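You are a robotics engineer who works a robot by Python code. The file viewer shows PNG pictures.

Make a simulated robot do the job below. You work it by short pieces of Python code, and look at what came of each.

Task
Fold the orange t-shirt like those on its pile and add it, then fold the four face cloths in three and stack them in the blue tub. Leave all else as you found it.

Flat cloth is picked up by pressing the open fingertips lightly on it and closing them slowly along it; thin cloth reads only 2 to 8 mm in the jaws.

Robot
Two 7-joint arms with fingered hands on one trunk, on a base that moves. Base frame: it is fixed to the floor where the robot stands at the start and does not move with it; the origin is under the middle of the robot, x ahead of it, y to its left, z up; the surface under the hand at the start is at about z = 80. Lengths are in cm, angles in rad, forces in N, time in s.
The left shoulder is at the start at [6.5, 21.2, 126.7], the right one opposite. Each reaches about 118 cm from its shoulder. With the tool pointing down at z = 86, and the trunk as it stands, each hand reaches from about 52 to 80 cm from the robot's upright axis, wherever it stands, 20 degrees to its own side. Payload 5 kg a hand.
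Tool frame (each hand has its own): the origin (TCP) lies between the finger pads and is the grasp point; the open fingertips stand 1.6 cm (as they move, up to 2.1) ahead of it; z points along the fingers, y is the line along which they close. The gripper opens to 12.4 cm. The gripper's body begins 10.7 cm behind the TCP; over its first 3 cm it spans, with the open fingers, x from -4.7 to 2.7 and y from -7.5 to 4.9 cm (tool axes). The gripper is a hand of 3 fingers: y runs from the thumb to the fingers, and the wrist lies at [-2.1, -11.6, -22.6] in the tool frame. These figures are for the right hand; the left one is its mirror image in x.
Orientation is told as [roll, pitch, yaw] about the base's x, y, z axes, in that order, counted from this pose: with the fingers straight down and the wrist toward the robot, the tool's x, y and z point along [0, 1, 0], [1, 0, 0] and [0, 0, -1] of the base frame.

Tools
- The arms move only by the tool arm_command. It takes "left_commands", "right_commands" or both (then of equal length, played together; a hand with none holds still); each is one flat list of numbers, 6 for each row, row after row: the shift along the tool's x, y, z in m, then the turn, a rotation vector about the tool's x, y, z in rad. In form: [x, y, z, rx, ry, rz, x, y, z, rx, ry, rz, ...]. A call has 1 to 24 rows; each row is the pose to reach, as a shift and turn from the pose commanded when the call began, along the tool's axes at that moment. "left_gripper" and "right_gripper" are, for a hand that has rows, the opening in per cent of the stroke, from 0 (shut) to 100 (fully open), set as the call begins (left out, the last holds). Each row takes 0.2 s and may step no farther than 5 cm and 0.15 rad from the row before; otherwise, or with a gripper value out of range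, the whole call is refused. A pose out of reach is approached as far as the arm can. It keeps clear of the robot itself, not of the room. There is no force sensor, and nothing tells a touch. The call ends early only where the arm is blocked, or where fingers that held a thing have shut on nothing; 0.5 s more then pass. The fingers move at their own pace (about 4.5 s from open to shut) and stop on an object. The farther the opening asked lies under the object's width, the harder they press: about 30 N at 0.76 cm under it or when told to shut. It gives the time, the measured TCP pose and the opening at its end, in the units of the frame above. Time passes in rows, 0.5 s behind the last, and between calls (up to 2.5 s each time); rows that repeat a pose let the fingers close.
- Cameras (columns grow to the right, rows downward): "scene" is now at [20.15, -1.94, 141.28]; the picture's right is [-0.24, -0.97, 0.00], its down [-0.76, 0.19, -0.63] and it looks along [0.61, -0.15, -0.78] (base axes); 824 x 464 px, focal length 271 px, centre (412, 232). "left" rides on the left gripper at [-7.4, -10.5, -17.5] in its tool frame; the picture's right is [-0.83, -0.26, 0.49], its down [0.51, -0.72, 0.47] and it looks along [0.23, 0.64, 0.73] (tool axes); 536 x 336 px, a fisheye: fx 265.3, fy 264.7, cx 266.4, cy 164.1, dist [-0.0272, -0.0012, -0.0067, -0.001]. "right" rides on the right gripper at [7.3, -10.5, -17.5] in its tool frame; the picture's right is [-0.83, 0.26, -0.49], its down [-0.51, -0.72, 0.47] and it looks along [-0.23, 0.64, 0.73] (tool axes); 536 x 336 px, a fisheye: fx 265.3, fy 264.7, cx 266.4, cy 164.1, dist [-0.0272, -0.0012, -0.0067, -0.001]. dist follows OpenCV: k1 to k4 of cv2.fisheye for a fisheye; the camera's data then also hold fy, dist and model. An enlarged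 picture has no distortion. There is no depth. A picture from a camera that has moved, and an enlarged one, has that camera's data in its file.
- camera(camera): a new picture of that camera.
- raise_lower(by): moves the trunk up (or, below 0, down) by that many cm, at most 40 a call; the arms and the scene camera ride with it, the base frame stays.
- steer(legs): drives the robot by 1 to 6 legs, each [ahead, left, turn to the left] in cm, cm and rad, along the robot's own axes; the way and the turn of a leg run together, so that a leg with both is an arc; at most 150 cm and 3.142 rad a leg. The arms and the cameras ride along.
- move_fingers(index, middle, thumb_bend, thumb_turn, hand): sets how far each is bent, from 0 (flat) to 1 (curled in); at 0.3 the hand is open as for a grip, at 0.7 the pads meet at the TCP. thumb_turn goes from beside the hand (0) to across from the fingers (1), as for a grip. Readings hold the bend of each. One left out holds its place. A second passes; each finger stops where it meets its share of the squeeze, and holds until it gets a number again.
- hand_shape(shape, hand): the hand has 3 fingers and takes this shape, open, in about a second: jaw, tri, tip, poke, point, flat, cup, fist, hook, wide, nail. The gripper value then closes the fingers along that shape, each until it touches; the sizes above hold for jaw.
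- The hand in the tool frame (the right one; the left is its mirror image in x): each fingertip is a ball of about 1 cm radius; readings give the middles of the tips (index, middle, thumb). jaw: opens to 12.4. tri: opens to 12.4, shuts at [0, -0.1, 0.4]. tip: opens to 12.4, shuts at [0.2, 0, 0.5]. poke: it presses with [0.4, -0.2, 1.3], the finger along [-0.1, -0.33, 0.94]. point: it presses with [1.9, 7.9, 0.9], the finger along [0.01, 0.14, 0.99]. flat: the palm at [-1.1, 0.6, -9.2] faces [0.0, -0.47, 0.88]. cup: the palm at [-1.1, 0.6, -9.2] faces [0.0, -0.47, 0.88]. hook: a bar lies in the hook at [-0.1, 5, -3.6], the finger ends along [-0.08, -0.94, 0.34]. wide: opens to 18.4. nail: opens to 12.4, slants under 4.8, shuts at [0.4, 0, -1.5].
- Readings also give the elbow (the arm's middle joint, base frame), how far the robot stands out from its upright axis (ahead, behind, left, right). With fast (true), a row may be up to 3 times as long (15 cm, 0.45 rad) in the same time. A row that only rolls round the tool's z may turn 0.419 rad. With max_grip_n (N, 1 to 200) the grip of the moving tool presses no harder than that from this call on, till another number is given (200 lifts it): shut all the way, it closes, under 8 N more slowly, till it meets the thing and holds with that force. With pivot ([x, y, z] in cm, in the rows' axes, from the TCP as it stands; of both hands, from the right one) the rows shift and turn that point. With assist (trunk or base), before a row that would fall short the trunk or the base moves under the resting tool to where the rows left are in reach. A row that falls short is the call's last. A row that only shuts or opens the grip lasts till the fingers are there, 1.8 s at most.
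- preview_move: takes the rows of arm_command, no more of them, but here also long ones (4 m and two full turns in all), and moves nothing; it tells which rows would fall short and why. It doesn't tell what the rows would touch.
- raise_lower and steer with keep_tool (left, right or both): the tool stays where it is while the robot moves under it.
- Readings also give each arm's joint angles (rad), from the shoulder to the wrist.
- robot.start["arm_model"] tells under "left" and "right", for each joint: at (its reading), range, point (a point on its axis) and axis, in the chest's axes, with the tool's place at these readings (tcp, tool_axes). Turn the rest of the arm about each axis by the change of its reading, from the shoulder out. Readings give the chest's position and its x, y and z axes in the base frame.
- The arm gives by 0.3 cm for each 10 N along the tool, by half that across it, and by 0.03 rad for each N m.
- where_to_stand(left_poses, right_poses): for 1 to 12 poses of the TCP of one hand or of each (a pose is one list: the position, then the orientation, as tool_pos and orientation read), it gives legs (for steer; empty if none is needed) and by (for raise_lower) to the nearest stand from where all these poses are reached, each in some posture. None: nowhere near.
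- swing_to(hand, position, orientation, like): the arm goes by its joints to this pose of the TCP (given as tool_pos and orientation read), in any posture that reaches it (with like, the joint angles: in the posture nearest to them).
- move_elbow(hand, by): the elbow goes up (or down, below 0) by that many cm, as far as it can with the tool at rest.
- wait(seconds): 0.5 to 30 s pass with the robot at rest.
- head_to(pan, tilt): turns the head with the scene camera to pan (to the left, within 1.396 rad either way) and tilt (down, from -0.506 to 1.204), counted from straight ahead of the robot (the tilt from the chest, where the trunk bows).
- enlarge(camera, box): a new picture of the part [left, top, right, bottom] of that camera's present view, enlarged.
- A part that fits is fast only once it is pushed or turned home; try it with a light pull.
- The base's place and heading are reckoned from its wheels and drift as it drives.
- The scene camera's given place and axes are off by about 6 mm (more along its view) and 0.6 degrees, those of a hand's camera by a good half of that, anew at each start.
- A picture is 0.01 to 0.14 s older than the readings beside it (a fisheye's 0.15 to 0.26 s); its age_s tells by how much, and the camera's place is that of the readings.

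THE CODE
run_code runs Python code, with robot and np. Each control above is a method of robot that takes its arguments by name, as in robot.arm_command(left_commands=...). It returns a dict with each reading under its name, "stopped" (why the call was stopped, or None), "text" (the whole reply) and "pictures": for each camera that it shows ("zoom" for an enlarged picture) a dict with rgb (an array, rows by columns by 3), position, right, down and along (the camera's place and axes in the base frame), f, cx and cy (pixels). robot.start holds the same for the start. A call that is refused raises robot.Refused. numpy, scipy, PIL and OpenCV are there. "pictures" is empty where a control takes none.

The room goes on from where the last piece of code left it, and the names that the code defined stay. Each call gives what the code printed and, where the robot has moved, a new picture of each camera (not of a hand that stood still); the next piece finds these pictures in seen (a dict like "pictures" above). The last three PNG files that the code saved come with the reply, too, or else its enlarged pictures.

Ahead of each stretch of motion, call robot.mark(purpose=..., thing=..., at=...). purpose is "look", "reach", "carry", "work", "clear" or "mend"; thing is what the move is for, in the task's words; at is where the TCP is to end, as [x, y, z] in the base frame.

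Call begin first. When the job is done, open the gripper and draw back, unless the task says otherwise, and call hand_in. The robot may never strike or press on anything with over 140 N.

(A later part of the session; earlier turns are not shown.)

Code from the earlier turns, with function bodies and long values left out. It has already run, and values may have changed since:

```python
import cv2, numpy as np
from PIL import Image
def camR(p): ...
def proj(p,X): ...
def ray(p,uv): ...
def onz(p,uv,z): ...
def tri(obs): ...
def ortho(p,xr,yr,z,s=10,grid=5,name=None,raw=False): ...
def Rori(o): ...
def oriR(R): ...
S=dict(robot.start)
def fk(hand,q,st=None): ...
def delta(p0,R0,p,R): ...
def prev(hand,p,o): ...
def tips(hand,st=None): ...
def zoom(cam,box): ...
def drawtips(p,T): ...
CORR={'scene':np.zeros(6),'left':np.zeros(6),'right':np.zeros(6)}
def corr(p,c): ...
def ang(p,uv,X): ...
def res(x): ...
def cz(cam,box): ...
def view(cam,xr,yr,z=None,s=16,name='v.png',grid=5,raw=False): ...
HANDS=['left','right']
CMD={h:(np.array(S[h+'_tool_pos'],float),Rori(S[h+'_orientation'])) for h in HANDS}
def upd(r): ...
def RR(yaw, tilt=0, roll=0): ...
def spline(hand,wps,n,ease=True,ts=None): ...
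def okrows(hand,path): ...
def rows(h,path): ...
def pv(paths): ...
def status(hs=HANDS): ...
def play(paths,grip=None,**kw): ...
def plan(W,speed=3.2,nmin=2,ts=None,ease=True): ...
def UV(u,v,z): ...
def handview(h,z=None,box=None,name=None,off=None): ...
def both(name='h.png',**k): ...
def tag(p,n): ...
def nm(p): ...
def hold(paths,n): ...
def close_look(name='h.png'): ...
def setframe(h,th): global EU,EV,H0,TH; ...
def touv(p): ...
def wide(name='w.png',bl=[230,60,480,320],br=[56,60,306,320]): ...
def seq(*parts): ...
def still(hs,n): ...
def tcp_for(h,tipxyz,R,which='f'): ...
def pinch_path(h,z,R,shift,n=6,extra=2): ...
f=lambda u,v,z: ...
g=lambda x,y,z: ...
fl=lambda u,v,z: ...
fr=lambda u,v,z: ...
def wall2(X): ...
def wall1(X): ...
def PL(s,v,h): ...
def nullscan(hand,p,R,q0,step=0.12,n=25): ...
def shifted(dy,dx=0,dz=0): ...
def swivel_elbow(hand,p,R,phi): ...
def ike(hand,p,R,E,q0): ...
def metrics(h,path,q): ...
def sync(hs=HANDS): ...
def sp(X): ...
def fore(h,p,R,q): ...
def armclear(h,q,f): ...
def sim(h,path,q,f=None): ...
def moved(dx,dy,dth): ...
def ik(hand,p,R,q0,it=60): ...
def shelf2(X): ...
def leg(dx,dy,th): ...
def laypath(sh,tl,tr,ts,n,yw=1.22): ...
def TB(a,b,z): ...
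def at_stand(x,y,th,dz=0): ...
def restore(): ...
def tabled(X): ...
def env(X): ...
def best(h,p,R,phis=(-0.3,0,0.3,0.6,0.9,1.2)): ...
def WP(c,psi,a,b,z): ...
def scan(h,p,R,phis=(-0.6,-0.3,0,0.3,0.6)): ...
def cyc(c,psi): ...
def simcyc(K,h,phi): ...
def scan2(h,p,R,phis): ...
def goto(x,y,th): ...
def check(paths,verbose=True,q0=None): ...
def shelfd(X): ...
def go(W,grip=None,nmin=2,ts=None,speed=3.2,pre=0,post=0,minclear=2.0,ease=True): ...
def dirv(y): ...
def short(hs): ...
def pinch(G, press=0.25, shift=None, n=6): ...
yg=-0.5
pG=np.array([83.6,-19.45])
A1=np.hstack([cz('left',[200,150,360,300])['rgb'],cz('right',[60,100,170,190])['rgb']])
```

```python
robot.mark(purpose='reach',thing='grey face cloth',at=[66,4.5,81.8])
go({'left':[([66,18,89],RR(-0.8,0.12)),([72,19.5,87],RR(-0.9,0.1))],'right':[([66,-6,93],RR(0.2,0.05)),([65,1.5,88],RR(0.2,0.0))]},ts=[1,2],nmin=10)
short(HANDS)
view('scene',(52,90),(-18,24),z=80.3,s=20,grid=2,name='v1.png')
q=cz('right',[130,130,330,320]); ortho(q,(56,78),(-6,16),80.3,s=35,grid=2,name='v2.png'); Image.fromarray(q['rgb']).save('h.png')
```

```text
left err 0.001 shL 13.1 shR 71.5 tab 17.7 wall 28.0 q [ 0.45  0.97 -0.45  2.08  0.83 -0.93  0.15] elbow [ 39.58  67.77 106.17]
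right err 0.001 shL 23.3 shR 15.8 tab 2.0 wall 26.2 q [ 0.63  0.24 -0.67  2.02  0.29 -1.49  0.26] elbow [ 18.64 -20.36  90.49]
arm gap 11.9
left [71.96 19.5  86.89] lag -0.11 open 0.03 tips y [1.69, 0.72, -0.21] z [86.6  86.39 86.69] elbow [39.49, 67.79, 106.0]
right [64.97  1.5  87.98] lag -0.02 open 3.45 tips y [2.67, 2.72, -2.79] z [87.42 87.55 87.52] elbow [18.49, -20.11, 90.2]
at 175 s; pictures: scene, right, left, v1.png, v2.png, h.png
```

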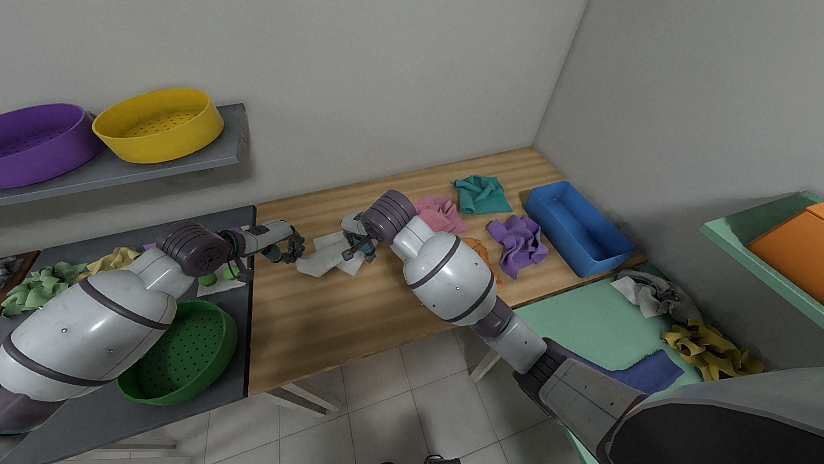

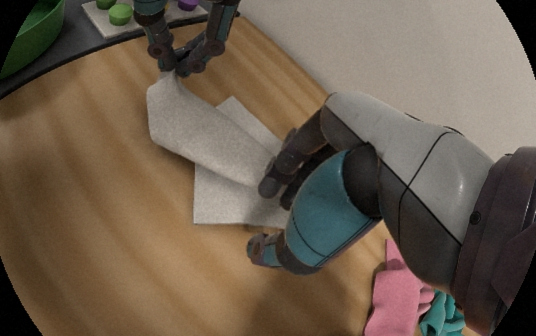

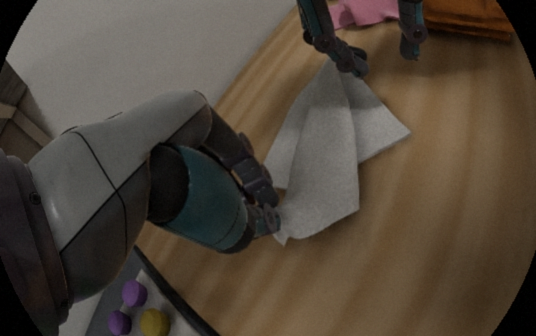

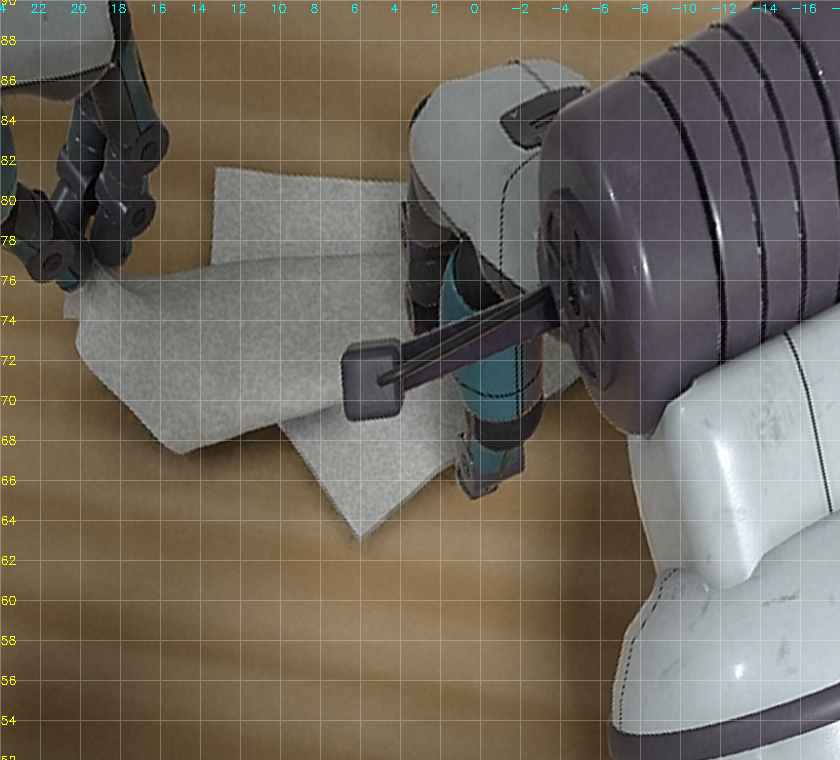

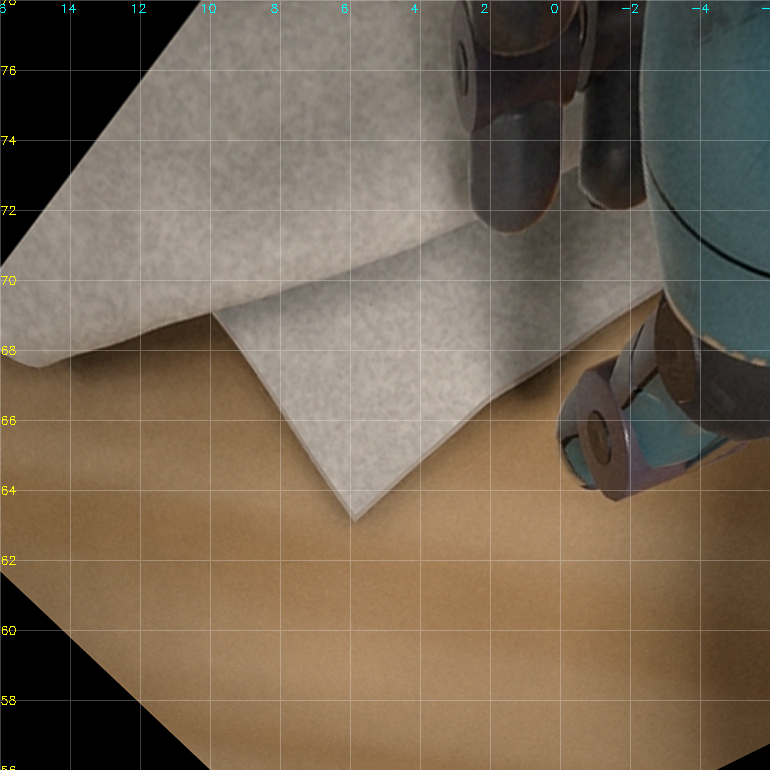

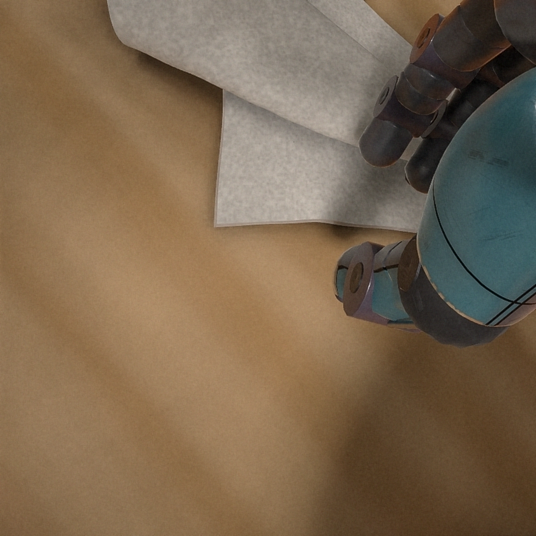

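```python
robot.mark(purpose='reach',thing='grey face cloth',at=[66.2,5.55,81.8])
r=robot.move_elbow(hand='right',by=6); upd(r); print(S['right_elbow'])
go({'right':[([66.2,5.55,84],RR(-0.1,-0.005)),([66.2,5.55,81.8],RR(-0.1,-0.005))]},grip={'right':21},nmin=7,ts=[2,3.5]); status(['right'])
A1=cz('right',[176,150,336,300])['rgb']
play({'right':pinch_path('right',81.8,RR(-0.1,-0.005),np.zeros(2),n=6,extra=1)},grip={'right':0}); short(['right'])
A2=cz('right',[176,150,336,300])['rgb']
robot.mark(purpose='work',thing='grey face cloth',at=[82,-10,108])
go({'right':[([66.2,3.5,86],RR(-0.05,0.03))]},nmin=4); short(['right'])
Image.fromarray(np.hstack([A1,A2,cz('right',[176,150,336,300])['rgb']])).save('h.png')
```

```text
[21.6, -29.01, 95.71]
right err 0.001 shL 22.3 shR 18.2 tab 3.6 wall 30.4 q [ 0.72  0.27 -0.94  1.91  0.08 -1.46  0.76] elbow [ 21.35 -22.    92.08]
right pos [66.22, 5.54, 82.08] lag [ 0.02 -0.01  0.28] rot [-0.5  0.   0.3] open 2.64 elbow [21.38, -22.0, 92.09] q [ 0.72  0.27 -0.94  1.92  0.08 -1.47  0.76]
   tips [[0.78, 2.11, 0.42], [-1.54, 2.17, 0.42], [0.03, -2.32, 0.35]] z [81.66 81.66 81.73] bend [0.63, 0.62, 0.62, 1.0]
right [66.18  5.63 82.11] lag 0.31 open 0.0 tips y [0.4, 0.03, -0.55] z [81.53 81.83 81.87] elbow [21.49, -22.0, 92.1]
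right err 0.001 shL 22.8 shR 21.5 tab 3.8 wall 30.4 q [ 0.75  0.31 -0.91  1.99  0.15 -1.48  0.71] elbow [ 21.62 -24.49  93.28]
right [66.15  3.48 86.03] lag 0.03 open 0.0 tips y [0.4, -0.12, -0.55] z [85.46 85.67 85.77] elbow [21.81, -24.57, 93.31]
at 183 s; pictures: scene, right, h.png
```

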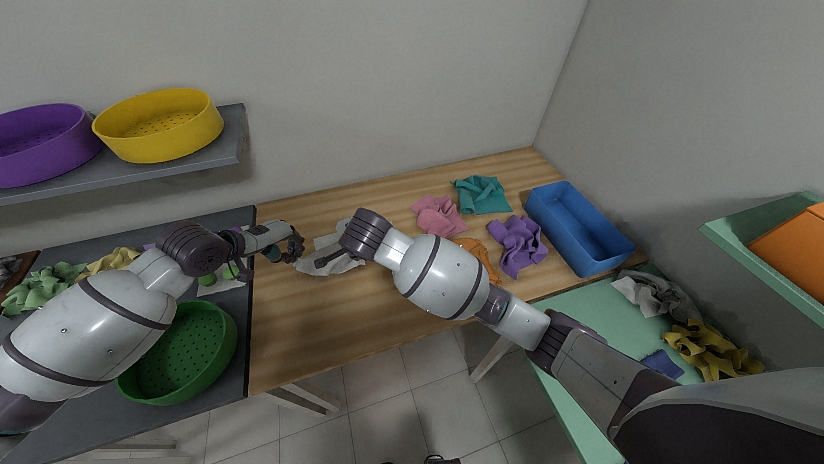

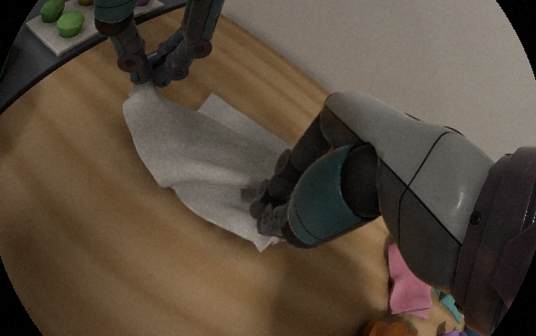

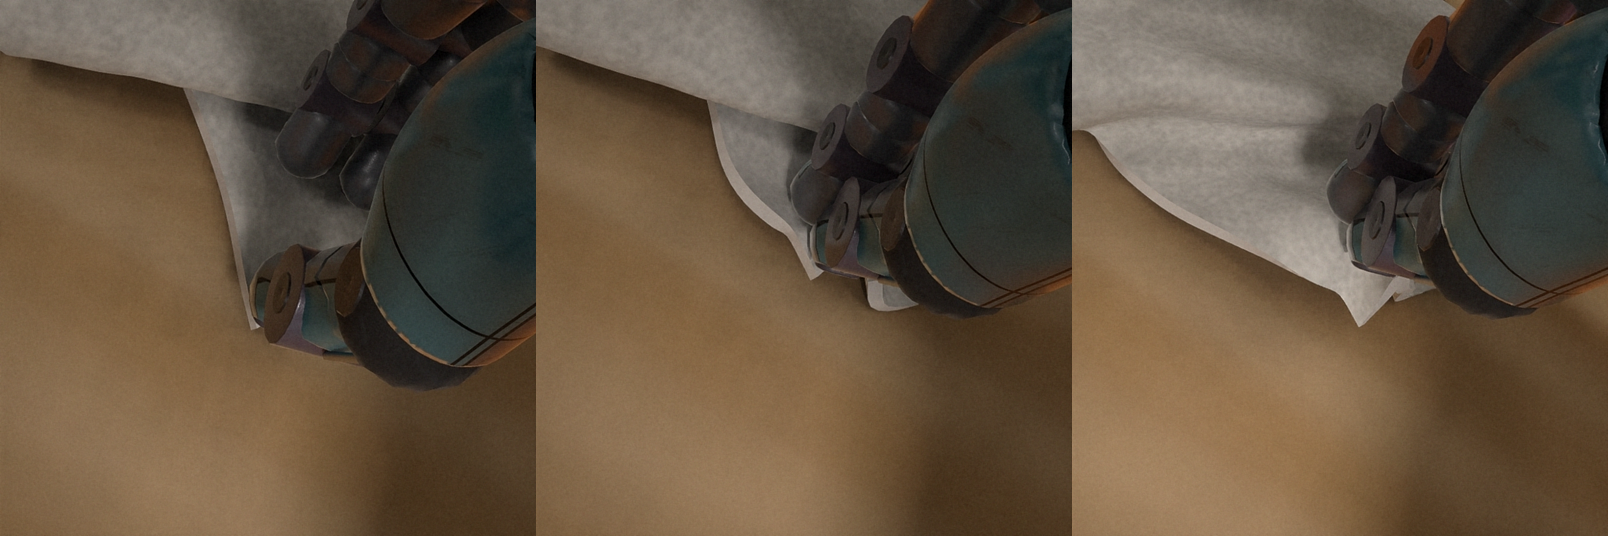

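```python
WC=np.array([66.,7.]); PSI=-0.3
def Wk(a,b,z): return WP(WC,PSI,a,b,z)
def toW(p): d=np.array(p)[:2]-WC; return np.array([d@dirv(PSI),d@dirv(PSI+np.pi/2)])
def two(pts,half,splay=0.4):
    return {'left':[(Wk(a,half,z),RR(PSI-splay,t)) for a,z,t in pts],'right':[(Wk(a,-half,z+0.3),RR(PSI+splay,t)) for a,z,t in pts]}
print(toW(CMD['left'][0]),toW(CMD['right'][0]))
W=two([(7,96,0.12),(14,106.5,0.2)],10.3)
W['left'][0]=(Wk(7,12,96),RR(-0.8,0.12)); W['right'][0]=(Wk(6,-7.5,96),RR(0.05,0.1))
go(W,ts=[1,2],nmin=13); short(HANDS)
Image.fromarray(cz('scene',[270,110,450,280])['rgb']).save('h2.png'); wide(bl=[200,30,500,336],br=[36,30,336,336])
```

```text
[ 2.04 13.71] [ 1.23 -3.28]
left err 0.001 shL 1.1 shR 78.1 tab 18.9 wall 17.3 q [ 0.86  0.8  -0.44  2.05  0.78 -1.28  0.36] elbow [ 50.61  58.11 106.52]
right err 0.001 shL 21.0 shR 12.7 tab 5.1 wall 20.2 q [ 1.04  0.39 -0.7   1.96  0.51 -1.44  0.46] elbow [ 29.95 -31.75 102.79]
arm gap 7.6
every row is in reach 1.084602863429108
Traceback (most recent call last):
  File "code91", line 10, in <module>
    go(W,ts=[1,2],nmin=13); short(HANDS)
    ~~^^^^^^^^^^^^^^^^^^^^
  File "code83", line 27, in go
    if 'every row' not in t or w<minclear: print(t,w); raise RuntimeError('not run')
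                                                       ^^^^^^^^^^^^^^^^^^^^^^^^^^^^^
RuntimeError: not run
at 183 s; pictures: scene
```

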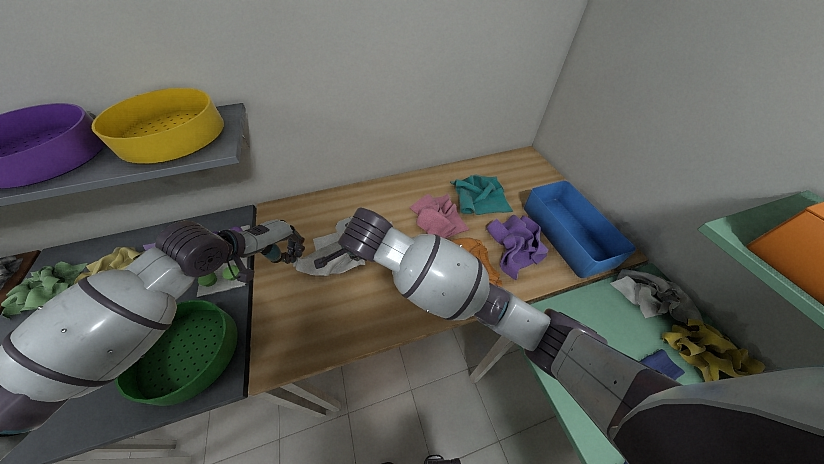

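```python
WC=np.array([65.,4.])
W=two([(7,96,0.12),(14,106,0.25)],10.3)
W['left'][0]=(Wk(6,13,96),RR(-0.8,0.12)); W['right'][0]=(Wk(5,-6.5,96),RR(0.05,0.1))
go(W,ts=[1,2],nmin=13); short(HANDS)
Image.fromarray(cz('scene',[270,110,450,280])['rgb']).save('h2.png'); wide(bl=[200,30,500,336],br=[36,30,336,336])
```

```text
left err 0.001 shL 4.1 shR 75.3 tab 17.3 wall 18.2 q [ 0.84  0.75 -0.45  2.07  0.7  -1.26  0.39] elbow [ 50.28  56.23 104.62]
right err 0.001 shL 22.6 shR 10.4 tab 5.1 wall 21.1 q [ 1.    0.46 -0.68  2.    0.52 -1.36  0.45] elbow [ 26.78 -34.05 102.37]
arm gap 7.6
left [ 81.4    9.8  105.93] lag -0.07 open 0.03 tips y [1.69, 0.72, -0.21] z [105.9  105.55 105.7 ] elbow [50.1, 56.31, 104.59]
right [ 75.32  -9.93 106.4 ] lag 0.10 open 0.0 tips y [0.6, 0.41, -0.48] z [106.15 106.09 106.01] elbow [26.8, -33.79, 102.3]
at 187 s; pictures: scene, right, left, h2.png, w.png
```

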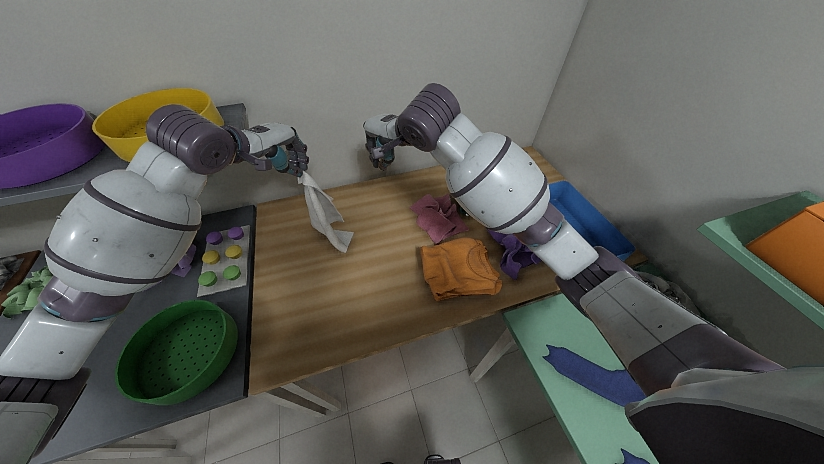

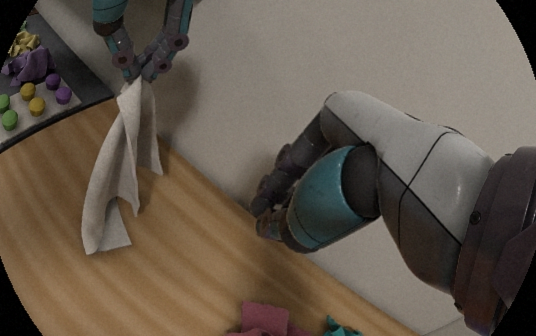

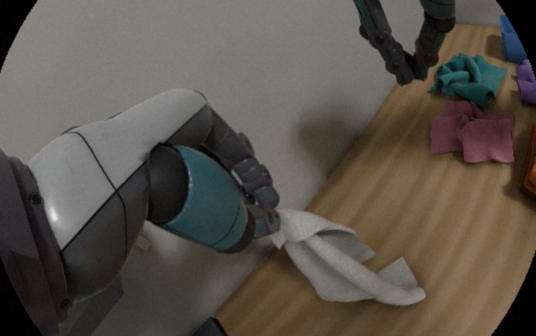

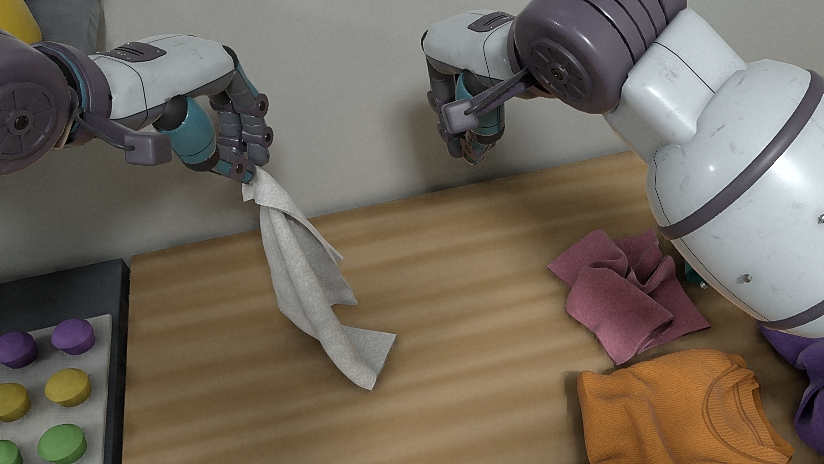

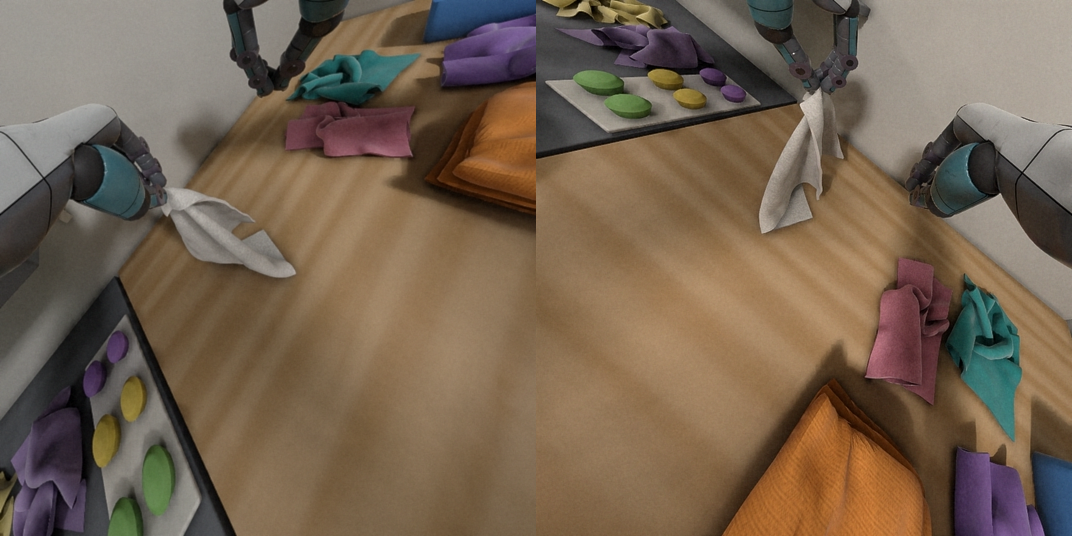

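```python
robot.mark(purpose='mend',thing='grey face cloth',at=[68,23,86])
go({'left':[([77,13,104],RR(-0.8,0.2)),([72,19,96],RR(-0.9,0.15)),([68,24,86],RR(-1.0,0.12))],'right':[([73,-11,104],RR(0.1,0.15)),([70,-12,101],RR(0.1,0.1)),([66,-12,97],RR(0.15,0.05))]},ts=[1,2,3.2],nmin=14,grip={'right':29})
short(HANDS)
view('scene',(52,90),(-18,28),z=80.3,s=20,grid=2,name='v1.png'); Image.fromarray(cz('right',[30,40,280,240])['rgb']).resize((900,900),Image.BICUBIC).save('h.png')
```

```text
left err 0.001 shL 3.8 shR 75.8 tab 17.7 wall 18.7 q [ 0.26  1.09 -0.35  2.13  0.96 -0.77  0.01] elbow [ 35.95  72.7  110.37]
right err 0.001 shL 26.1 shR 8.3 tab 12.2 wall 21.2 q [ 0.86  0.58 -0.68  2.08  0.62 -1.41  0.41] elbow [ 19.18 -36.79 100.66]
arm gap 12.6
left [67.97 24.05 85.95] lag -0.05 open 0.03 tips y [1.69, 0.72, -0.21] z [85.71 85.47 85.75] elbow [36.0, 72.9, 110.7]
right [ 65.92 -11.98  97.02] lag 0.02 open 3.71 tips y [2.66, 2.76, -2.82] z [96.71 96.69 96.59] elbow [19.11, -36.99, 100.71]
at 190 s; pictures: scene, right, left, v1.png, h.png
```

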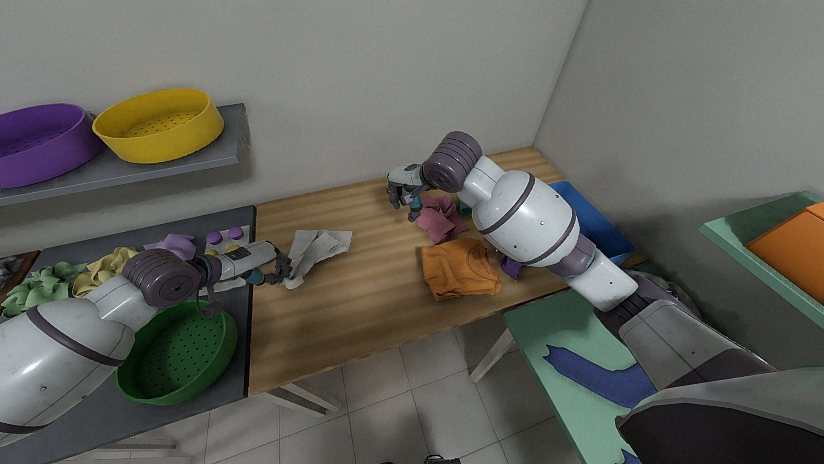

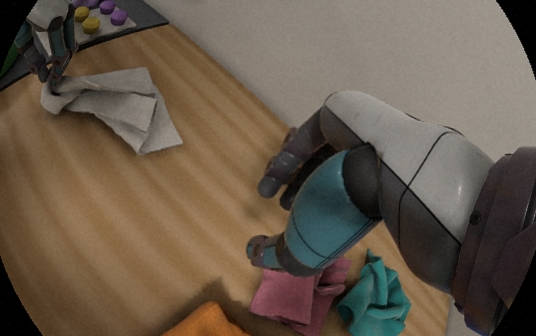

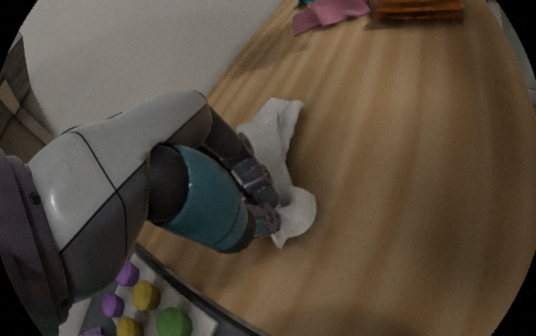

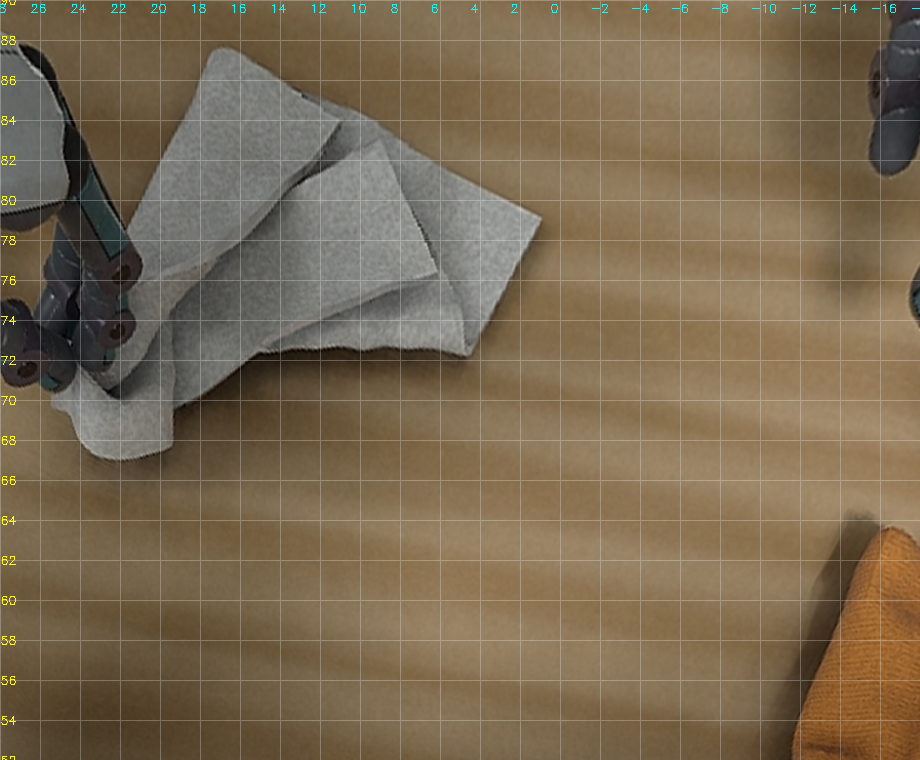

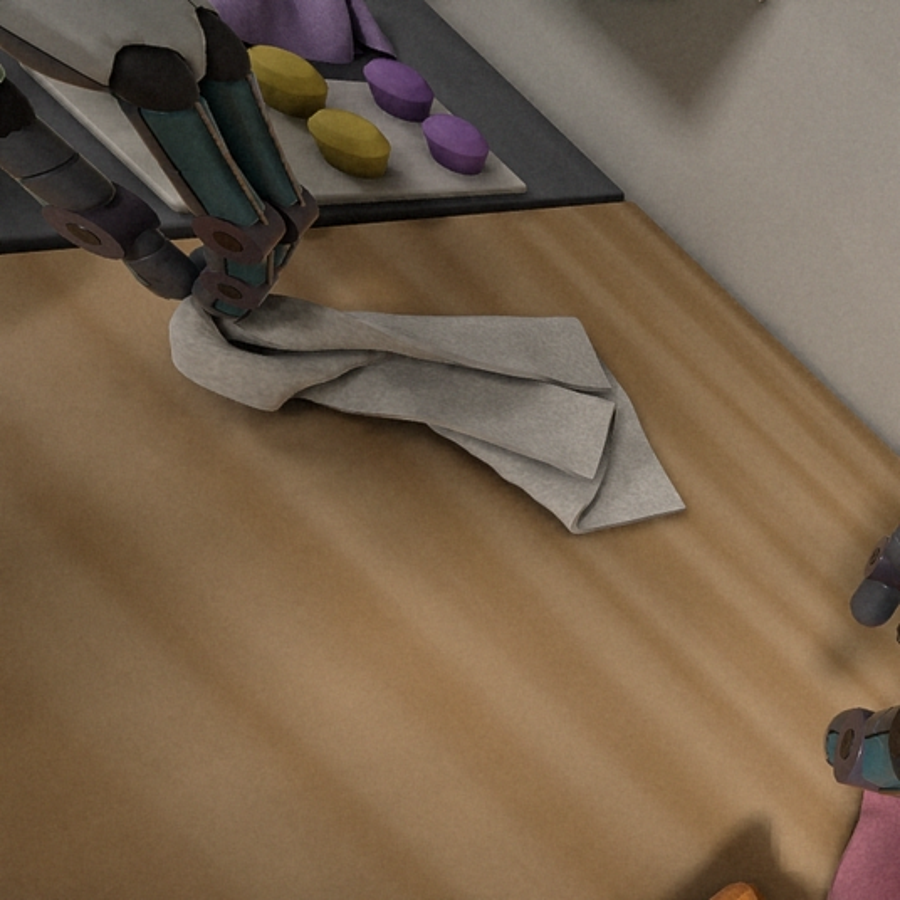

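```python
robot.mark(purpose='mend',thing='grey face cloth',at=[72,10,115])
go({'left':[([71,18,99],RR(-0.95,0.2)),([72,10,115],RR(-0.85,0.35))]},ts=[1,2],nmin=14,post=3)
short(HANDS)
qs=cz('scene',[255,100,385,270]); qr=cz('right',[20,0,220,200]); ql=cz('left',[230,180,430,336])
Image.fromarray(qs['rgb']).save('h2.png'); Image.fromarray(np.hstack([ql['rgb'],qr['rgb']])).save('w.png')
```

```text
left err 0.001 shL 7.5 shR 71.2 tab 20.7 wall 28.1 q [ 0.83  0.85 -0.37  2.32  0.85 -1.27  0.42] elbow [ 49.72  60.5  107.8 ]
left [ 71.98  10.05 114.88] lag -0.12 open 0.03 tips y [1.69, 0.72, -0.21] z [115.03 114.59 114.64] elbow [49.7, 60.7, 107.9]
right [ 65.94 -11.97  96.99] lag -0.01 open 3.71 tips y [2.66, 2.76, -2.82] z [96.68 96.66 96.56] elbow [19.11, -36.99, 100.71]
at 194 s; pictures: scene, left, h2.png, w.png
```

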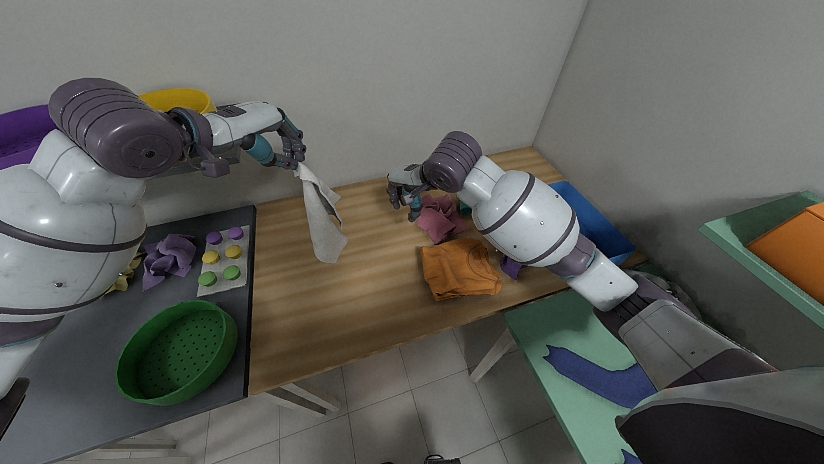

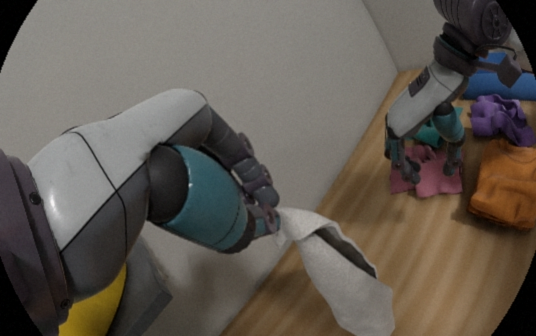

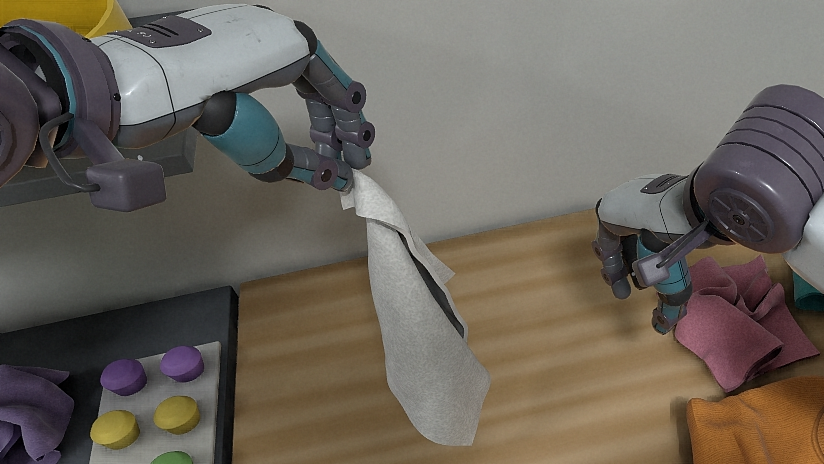

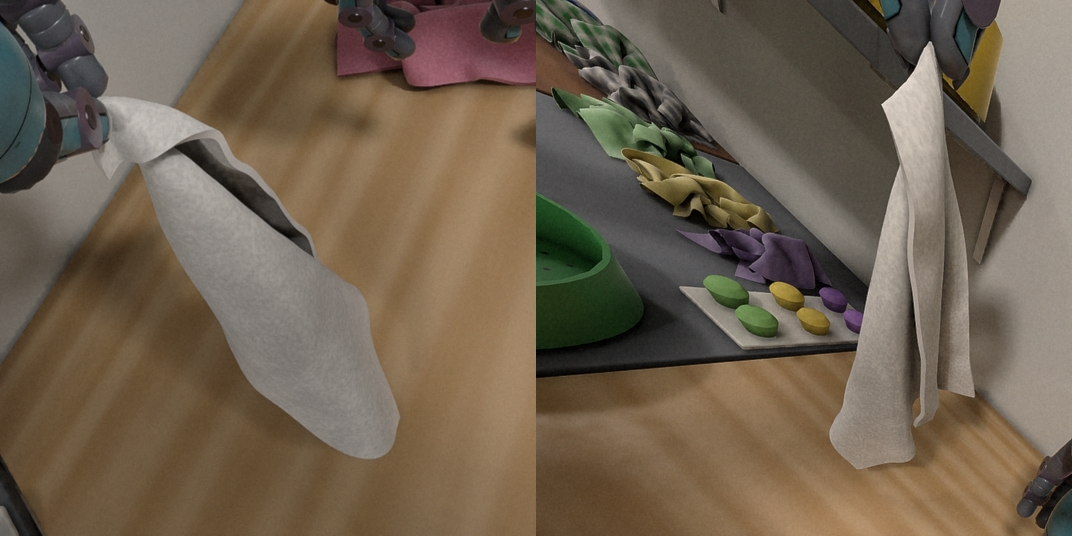

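```python
import inspect
r=robot.camera(camera='scene'); Image.fromarray(r['pictures']['scene']['rgb']).resize((1648,928),Image.LANCZOS).save('a.png')
Image.fromarray(np.hstack([qs['rgb']])).save('b.png')
Image.fromarray(np.hstack([ql['rgb'],qr['rgb']])).save('c.png')
status()
```

```text
left pos [71.98, 10.05, 114.88] lag [-0.02  0.05 -0.12] rot [-0.3  0.4 -0.2] open 0.03 elbow [49.7, 60.7, 107.9] q [ 0.83  0.86 -0.37  2.33  0.84 -1.27  0.43]
   tips [[-0.89, 1.69, 0.46], [1.35, 0.72, 0.58], [-0.33, -0.21, 0.18]] z [115.03 114.59 114.64] bend [0.66, 0.7, 0.7, 1.0]
right pos [65.94, -11.97, 96.99] lag [-0.06  0.03 -0.01] rot [-0.3 -0.   0.5] open 3.71 elbow [19.11, -36.99, 100.71] q [ 0.86  0.59 -0.69  2.09  0.61 -1.41  0.42]
   tips [[0.92, 2.66, 0.45], [-1.64, 2.76, 0.48], [0.01, -2.82, 0.28]] z [96.68 96.66 96.56] bend [0.59, 0.58, 0.57, 1.0]
at 197 s; pictures: a.png, b.png, c.png
```

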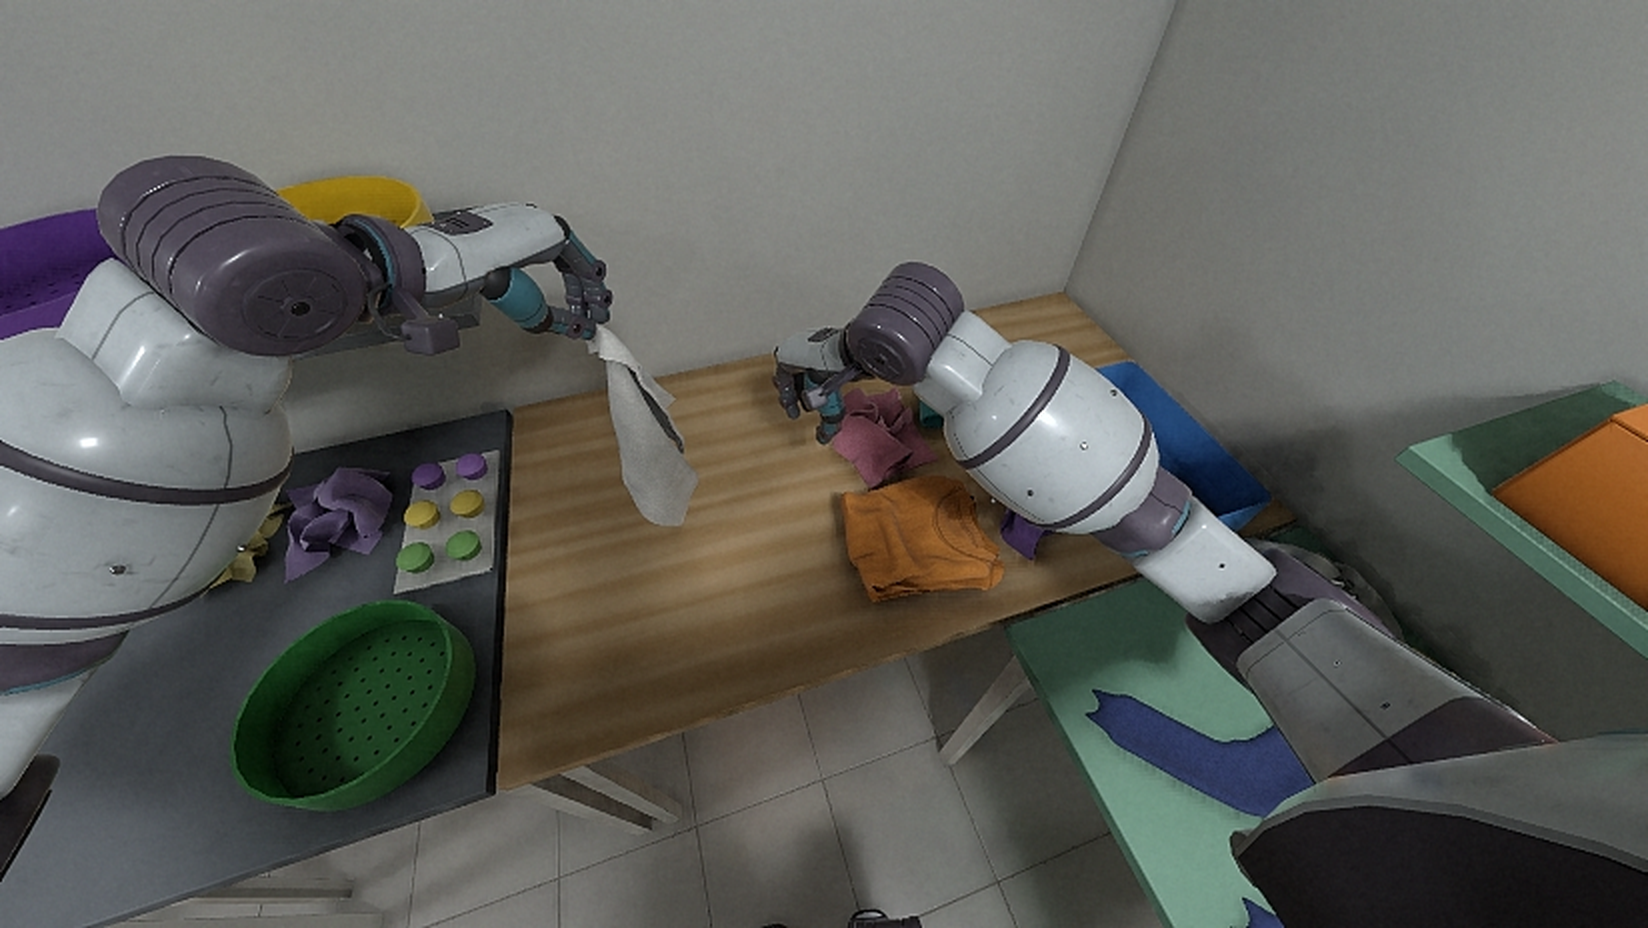

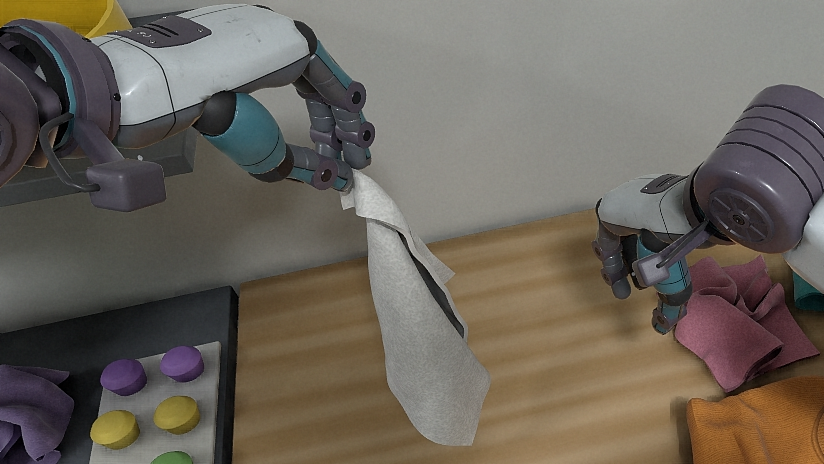

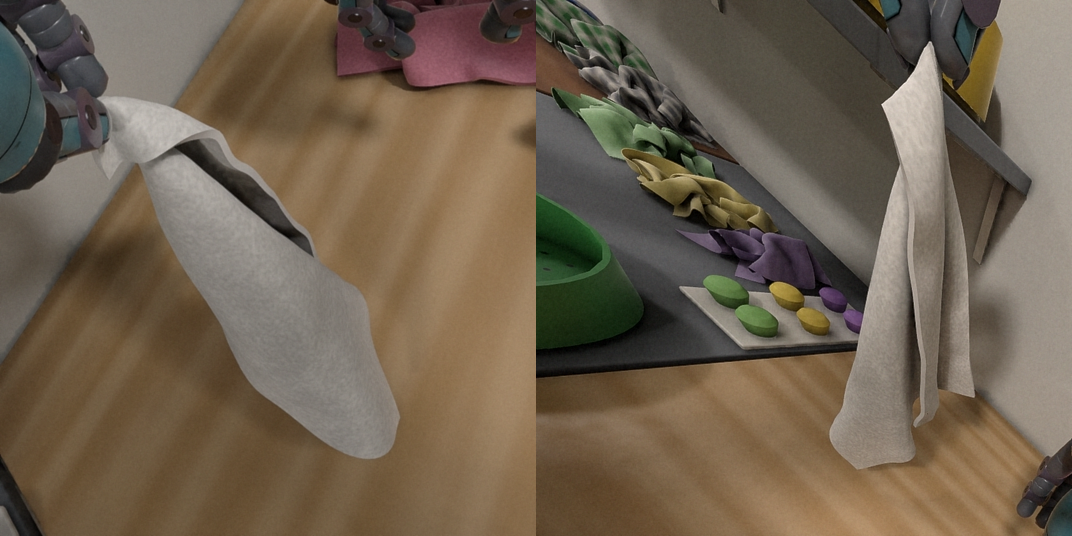

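```python
qs=cz('scene',[290,150,400,275]); ql=cz('left',[250,180,400,336]); 
pr=corr(robot.camera(camera='right')['pictures']['right'],CORR['right'])
print(proj(pr,np.array([[72,10,115],[72,10,84],[76,8,92]])))
X,e=tri([(globals()['qr'],(438,396)),(corr(zoom('scene',[290,150,400,275]),CORR['scene']),(0,0))])
uv=proj(pr,np.array([[72,10,108],[72,10,82]])); print(uv)
Image.fromarray(qs['rgb']).save('a.png');Image.fromarray(ql['rgb']).save('b.png')
print(qs['rgb'].shape,ql['rgb'].shape)
c=proj(pr,np.array([72,10,92.])); qr2=cz('right',[c[0]-45,c[1]-45,c[0]+45,c[1]+45]); Image.fromarray(qr2['rgb']).save('c.png')
```

```text
[[ 197.14 -114.77]
 [ 113.58  118.6 ]
 [ 153.02   70.95]]
[[160.52 -52.85]
 [112.58 127.43]]
(464, 824, 3) (536, 536, 3)
at 199 s; pictures: a.png, b.png, c.png
```

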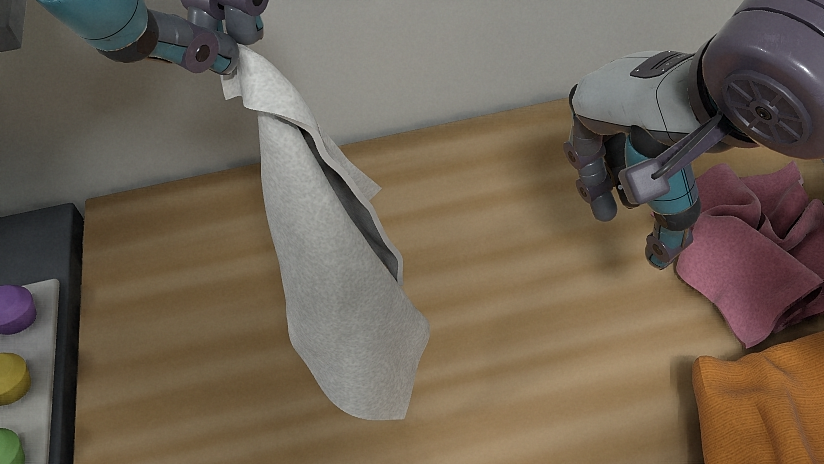

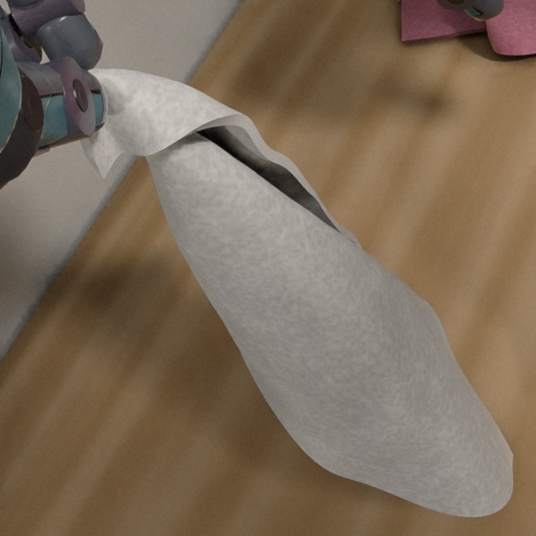

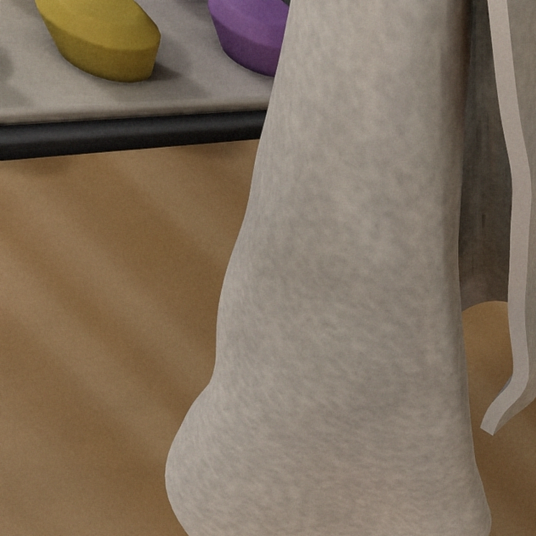

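```python
print('G3',tri([(qs,(381,189)),(qr,(438,396))]))
def epi(p,uv,p2,ds):
    o,d=ray(p,uv); X=np.array([o+d*t for t in ds]); return X,proj(p2,X)
X,uv=epi(qr2,(487,432),qs,np.arange(26,42,1.5))
for a,b in zip(X,uv): print(a,b,proj(ql,a))
print('G4',tri([(qs,(406,418)),(qr,(323,468))]),tri([(qs,(406,418)),(ql,(512,457))]))
print(qr['position'],qs['position'],ql['position'])
qr3=cz('right',[150,30,230,130]); Image.fromarray(qr3['rgb']).save('c.png')
qs3=cz('scene',[310,175,360,245]); Image.fromarray(qs3['rgb']).save('a.png')
```

```text
G3 (array([80.37,  2.8 , 94.49]), [0.42, 0.42])
[69.24  2.65 95.2 ] [429.12 276.02] [407.71 231.15]
[70.16  3.17 94.14] [420.54 279.24] [392.1  246.83]
[71.08  3.69 93.08] [412.24 282.35] [377.36 261.63]
[72.    4.2  92.01] [404.21 285.36] [363.43 275.63]
[72.93  4.72 90.95] [396.43 288.28] [350.23 288.89]
[73.85  5.24 89.88] [388.89 291.11] [337.71 301.46]
[74.77  5.75 88.82] [381.58 293.84] [325.83 313.39]
[75.7   6.27 87.76] [374.5 296.5] [314.53 324.74]
[76.62  6.79 86.69] [367.62 299.08] [303.77 335.55]
[77.54  7.3  85.63] [360.94 301.58] [293.52 345.85]
[78.46  7.82 84.57] [354.46 304.01] [283.73 355.68]
G4 (array([67.18,  7.66, 83.95]), [0.63, 0.63]) (array([66.76,  7.52, 83.44]), [0.06, 0.06])
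[ 53.24  -6.3  113.64] [ 21.5    9.2  149.54] [ 56.5   16.59 127.3 ]
at 199 s; pictures: c.png, a.png
```

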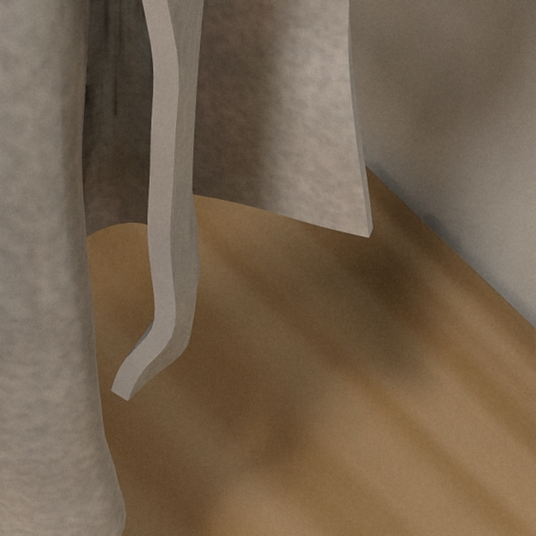

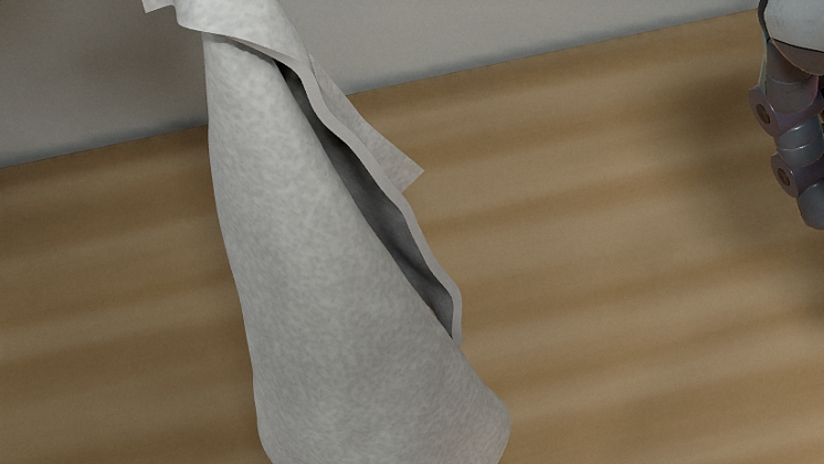

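```python
G3,e=tri([(qs3,(423,173)),(qr3,(371,235))]); print(G3,e)
def ldir(pa,a1,a2,pb,b1,b2):
    n1=np.cross(ray(pa,a1)[1],ray(pa,a2)[1]); n2=np.cross(ray(pb,b1)[1],ray(pb,b2)[1]); d=np.cross(n1/np.linalg.norm(n1),n2/np.linalg.norm(n2)); s=np.linalg.norm(d); d/=s
    if np.dot(d,ray(pa,a2)[1]-ray(pa,a1)[1])<0: d=-d
    return d,s
print('bottom',ldir(qs3,(423,173),(402,192),qr3,(371,235),(290,215)))
print('side',ldir(qs3,(423,173),(345,95),qr3,(371,235),(350,60)))
print(RR(0,0,0.9)[:,2])
for yaw in (-0.3,0,0.2):
  for roll in (0.6,0.8,1.0,1.2):
    R=RR(yaw,0,roll); p=G3+np.array([-0.5,1.5,2])
    pp=plan({'right':[(p-R[:,2]*6,R),(p,R)]}); print(yaw,roll,len(pp['right'])); check(pp)
```

```text
[79.76  2.99 94.61] [0.12, 0.12]
bottom (array([-0.19,  0.91, -0.38]), np.float64(0.27346172975745026))
side (array([-0.35,  0.26,  0.9 ]), np.float64(0.36572662692104313))
[ 0.    0.78 -0.62]
-0.3 0.6 10
right err 0.000 shL 16.7 shR 9.1 tab 5.8 wall 18.1 q [ 0.81  0.17 -0.62  1.8   0.45 -1.26  0.91] elbow [ 27.02 -20.22  94.09]
-0.3 0.8 12
right err 0.001 shL 17.8 shR 8.6 tab 4.1 wall 18.3 q [ 0.73  0.17 -0.54  1.79  0.57 -1.11  0.88] elbow [ 24.1  -19.3   92.23]
-0.3 1.0 14
right err 0.001 shL 18.2 shR 8.4 tab 2.8 wall 18.4 q [ 0.66  0.16 -0.47  1.77  0.72 -0.96  0.82] elbow [ 21.59 -18.03  90.73]
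-0.3 1.2 15
right err 0.001 shL 18.6 shR 8.3 tab 1.8 wall 18.5 q [ 0.6   0.14 -0.41  1.72  0.92 -0.82  0.71] elbow [ 19.63 -16.58  89.59]
0 0.6 8
right err 0.000 shL 16.4 shR 9.2 tab 7.9 wall 16.1 q [ 0.89  0.21 -0.61  1.69  0.77 -1.22  0.59] elbow [ 29.08 -22.79  96.45]
0 0.8 11
right err 0.001 shL 17.8 shR 8.6 tab 6.5 wall 15.7 q [ 0.83  0.2  -0.54  1.65  0.94 -1.13  0.54] elbow [ 27.26 -22.18  95.03]
0 1.0 13
right err 0.001 shL 18.2 shR 8.4 tab 5.3 wall 15.3 q [ 0.78  0.19 -0.48  1.59  1.12 -1.05  0.47] elbow [ 25.76 -21.14  93.74]
0 1.2 15
right err 0.001 shL 18.5 shR 8.3 tab 4.3 wall 15.0 q [ 0.74  0.16 -0.42  1.53  1.31 -1.    0.38] elbow [ 24.62 -19.49  92.55]
0.2 0.6 9
right err 0.001 shL 16.0 shR 9.0 tab 9.8 wall 14.5 q [ 0.95  0.21 -0.62  1.59  0.97 -1.24  0.36] elbow [ 31.04 -23.72  98.3 ]
0.2 0.8 11
right err 0.001 shL 17.6 shR 8.6 tab 8.6 wall 13.6 q [ 0.91  0.2  -0.56  1.52  1.14 -1.2   0.31] elbow [ 29.99 -22.95  97.15]
0.2 1.0 13
right err 0.001 shL 18.1 shR 8.3 tab 7.6 wall 13.0 q [ 0.87  0.18 -0.49  1.45  1.31 -1.17  0.26] elbow [ 29.18 -21.76  96.05]
0.2 1.2 15
right err 0.001 shL 18.4 shR 8.3 tab 6.8 wall 12.5 q [ 0.84  0.15 -0.43  1.37  1.47 -1.16  0.2 ] elbow [ 28.63 -20.07  95.  ]
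at 199 s; pictures: none, as the robot has not moved
```

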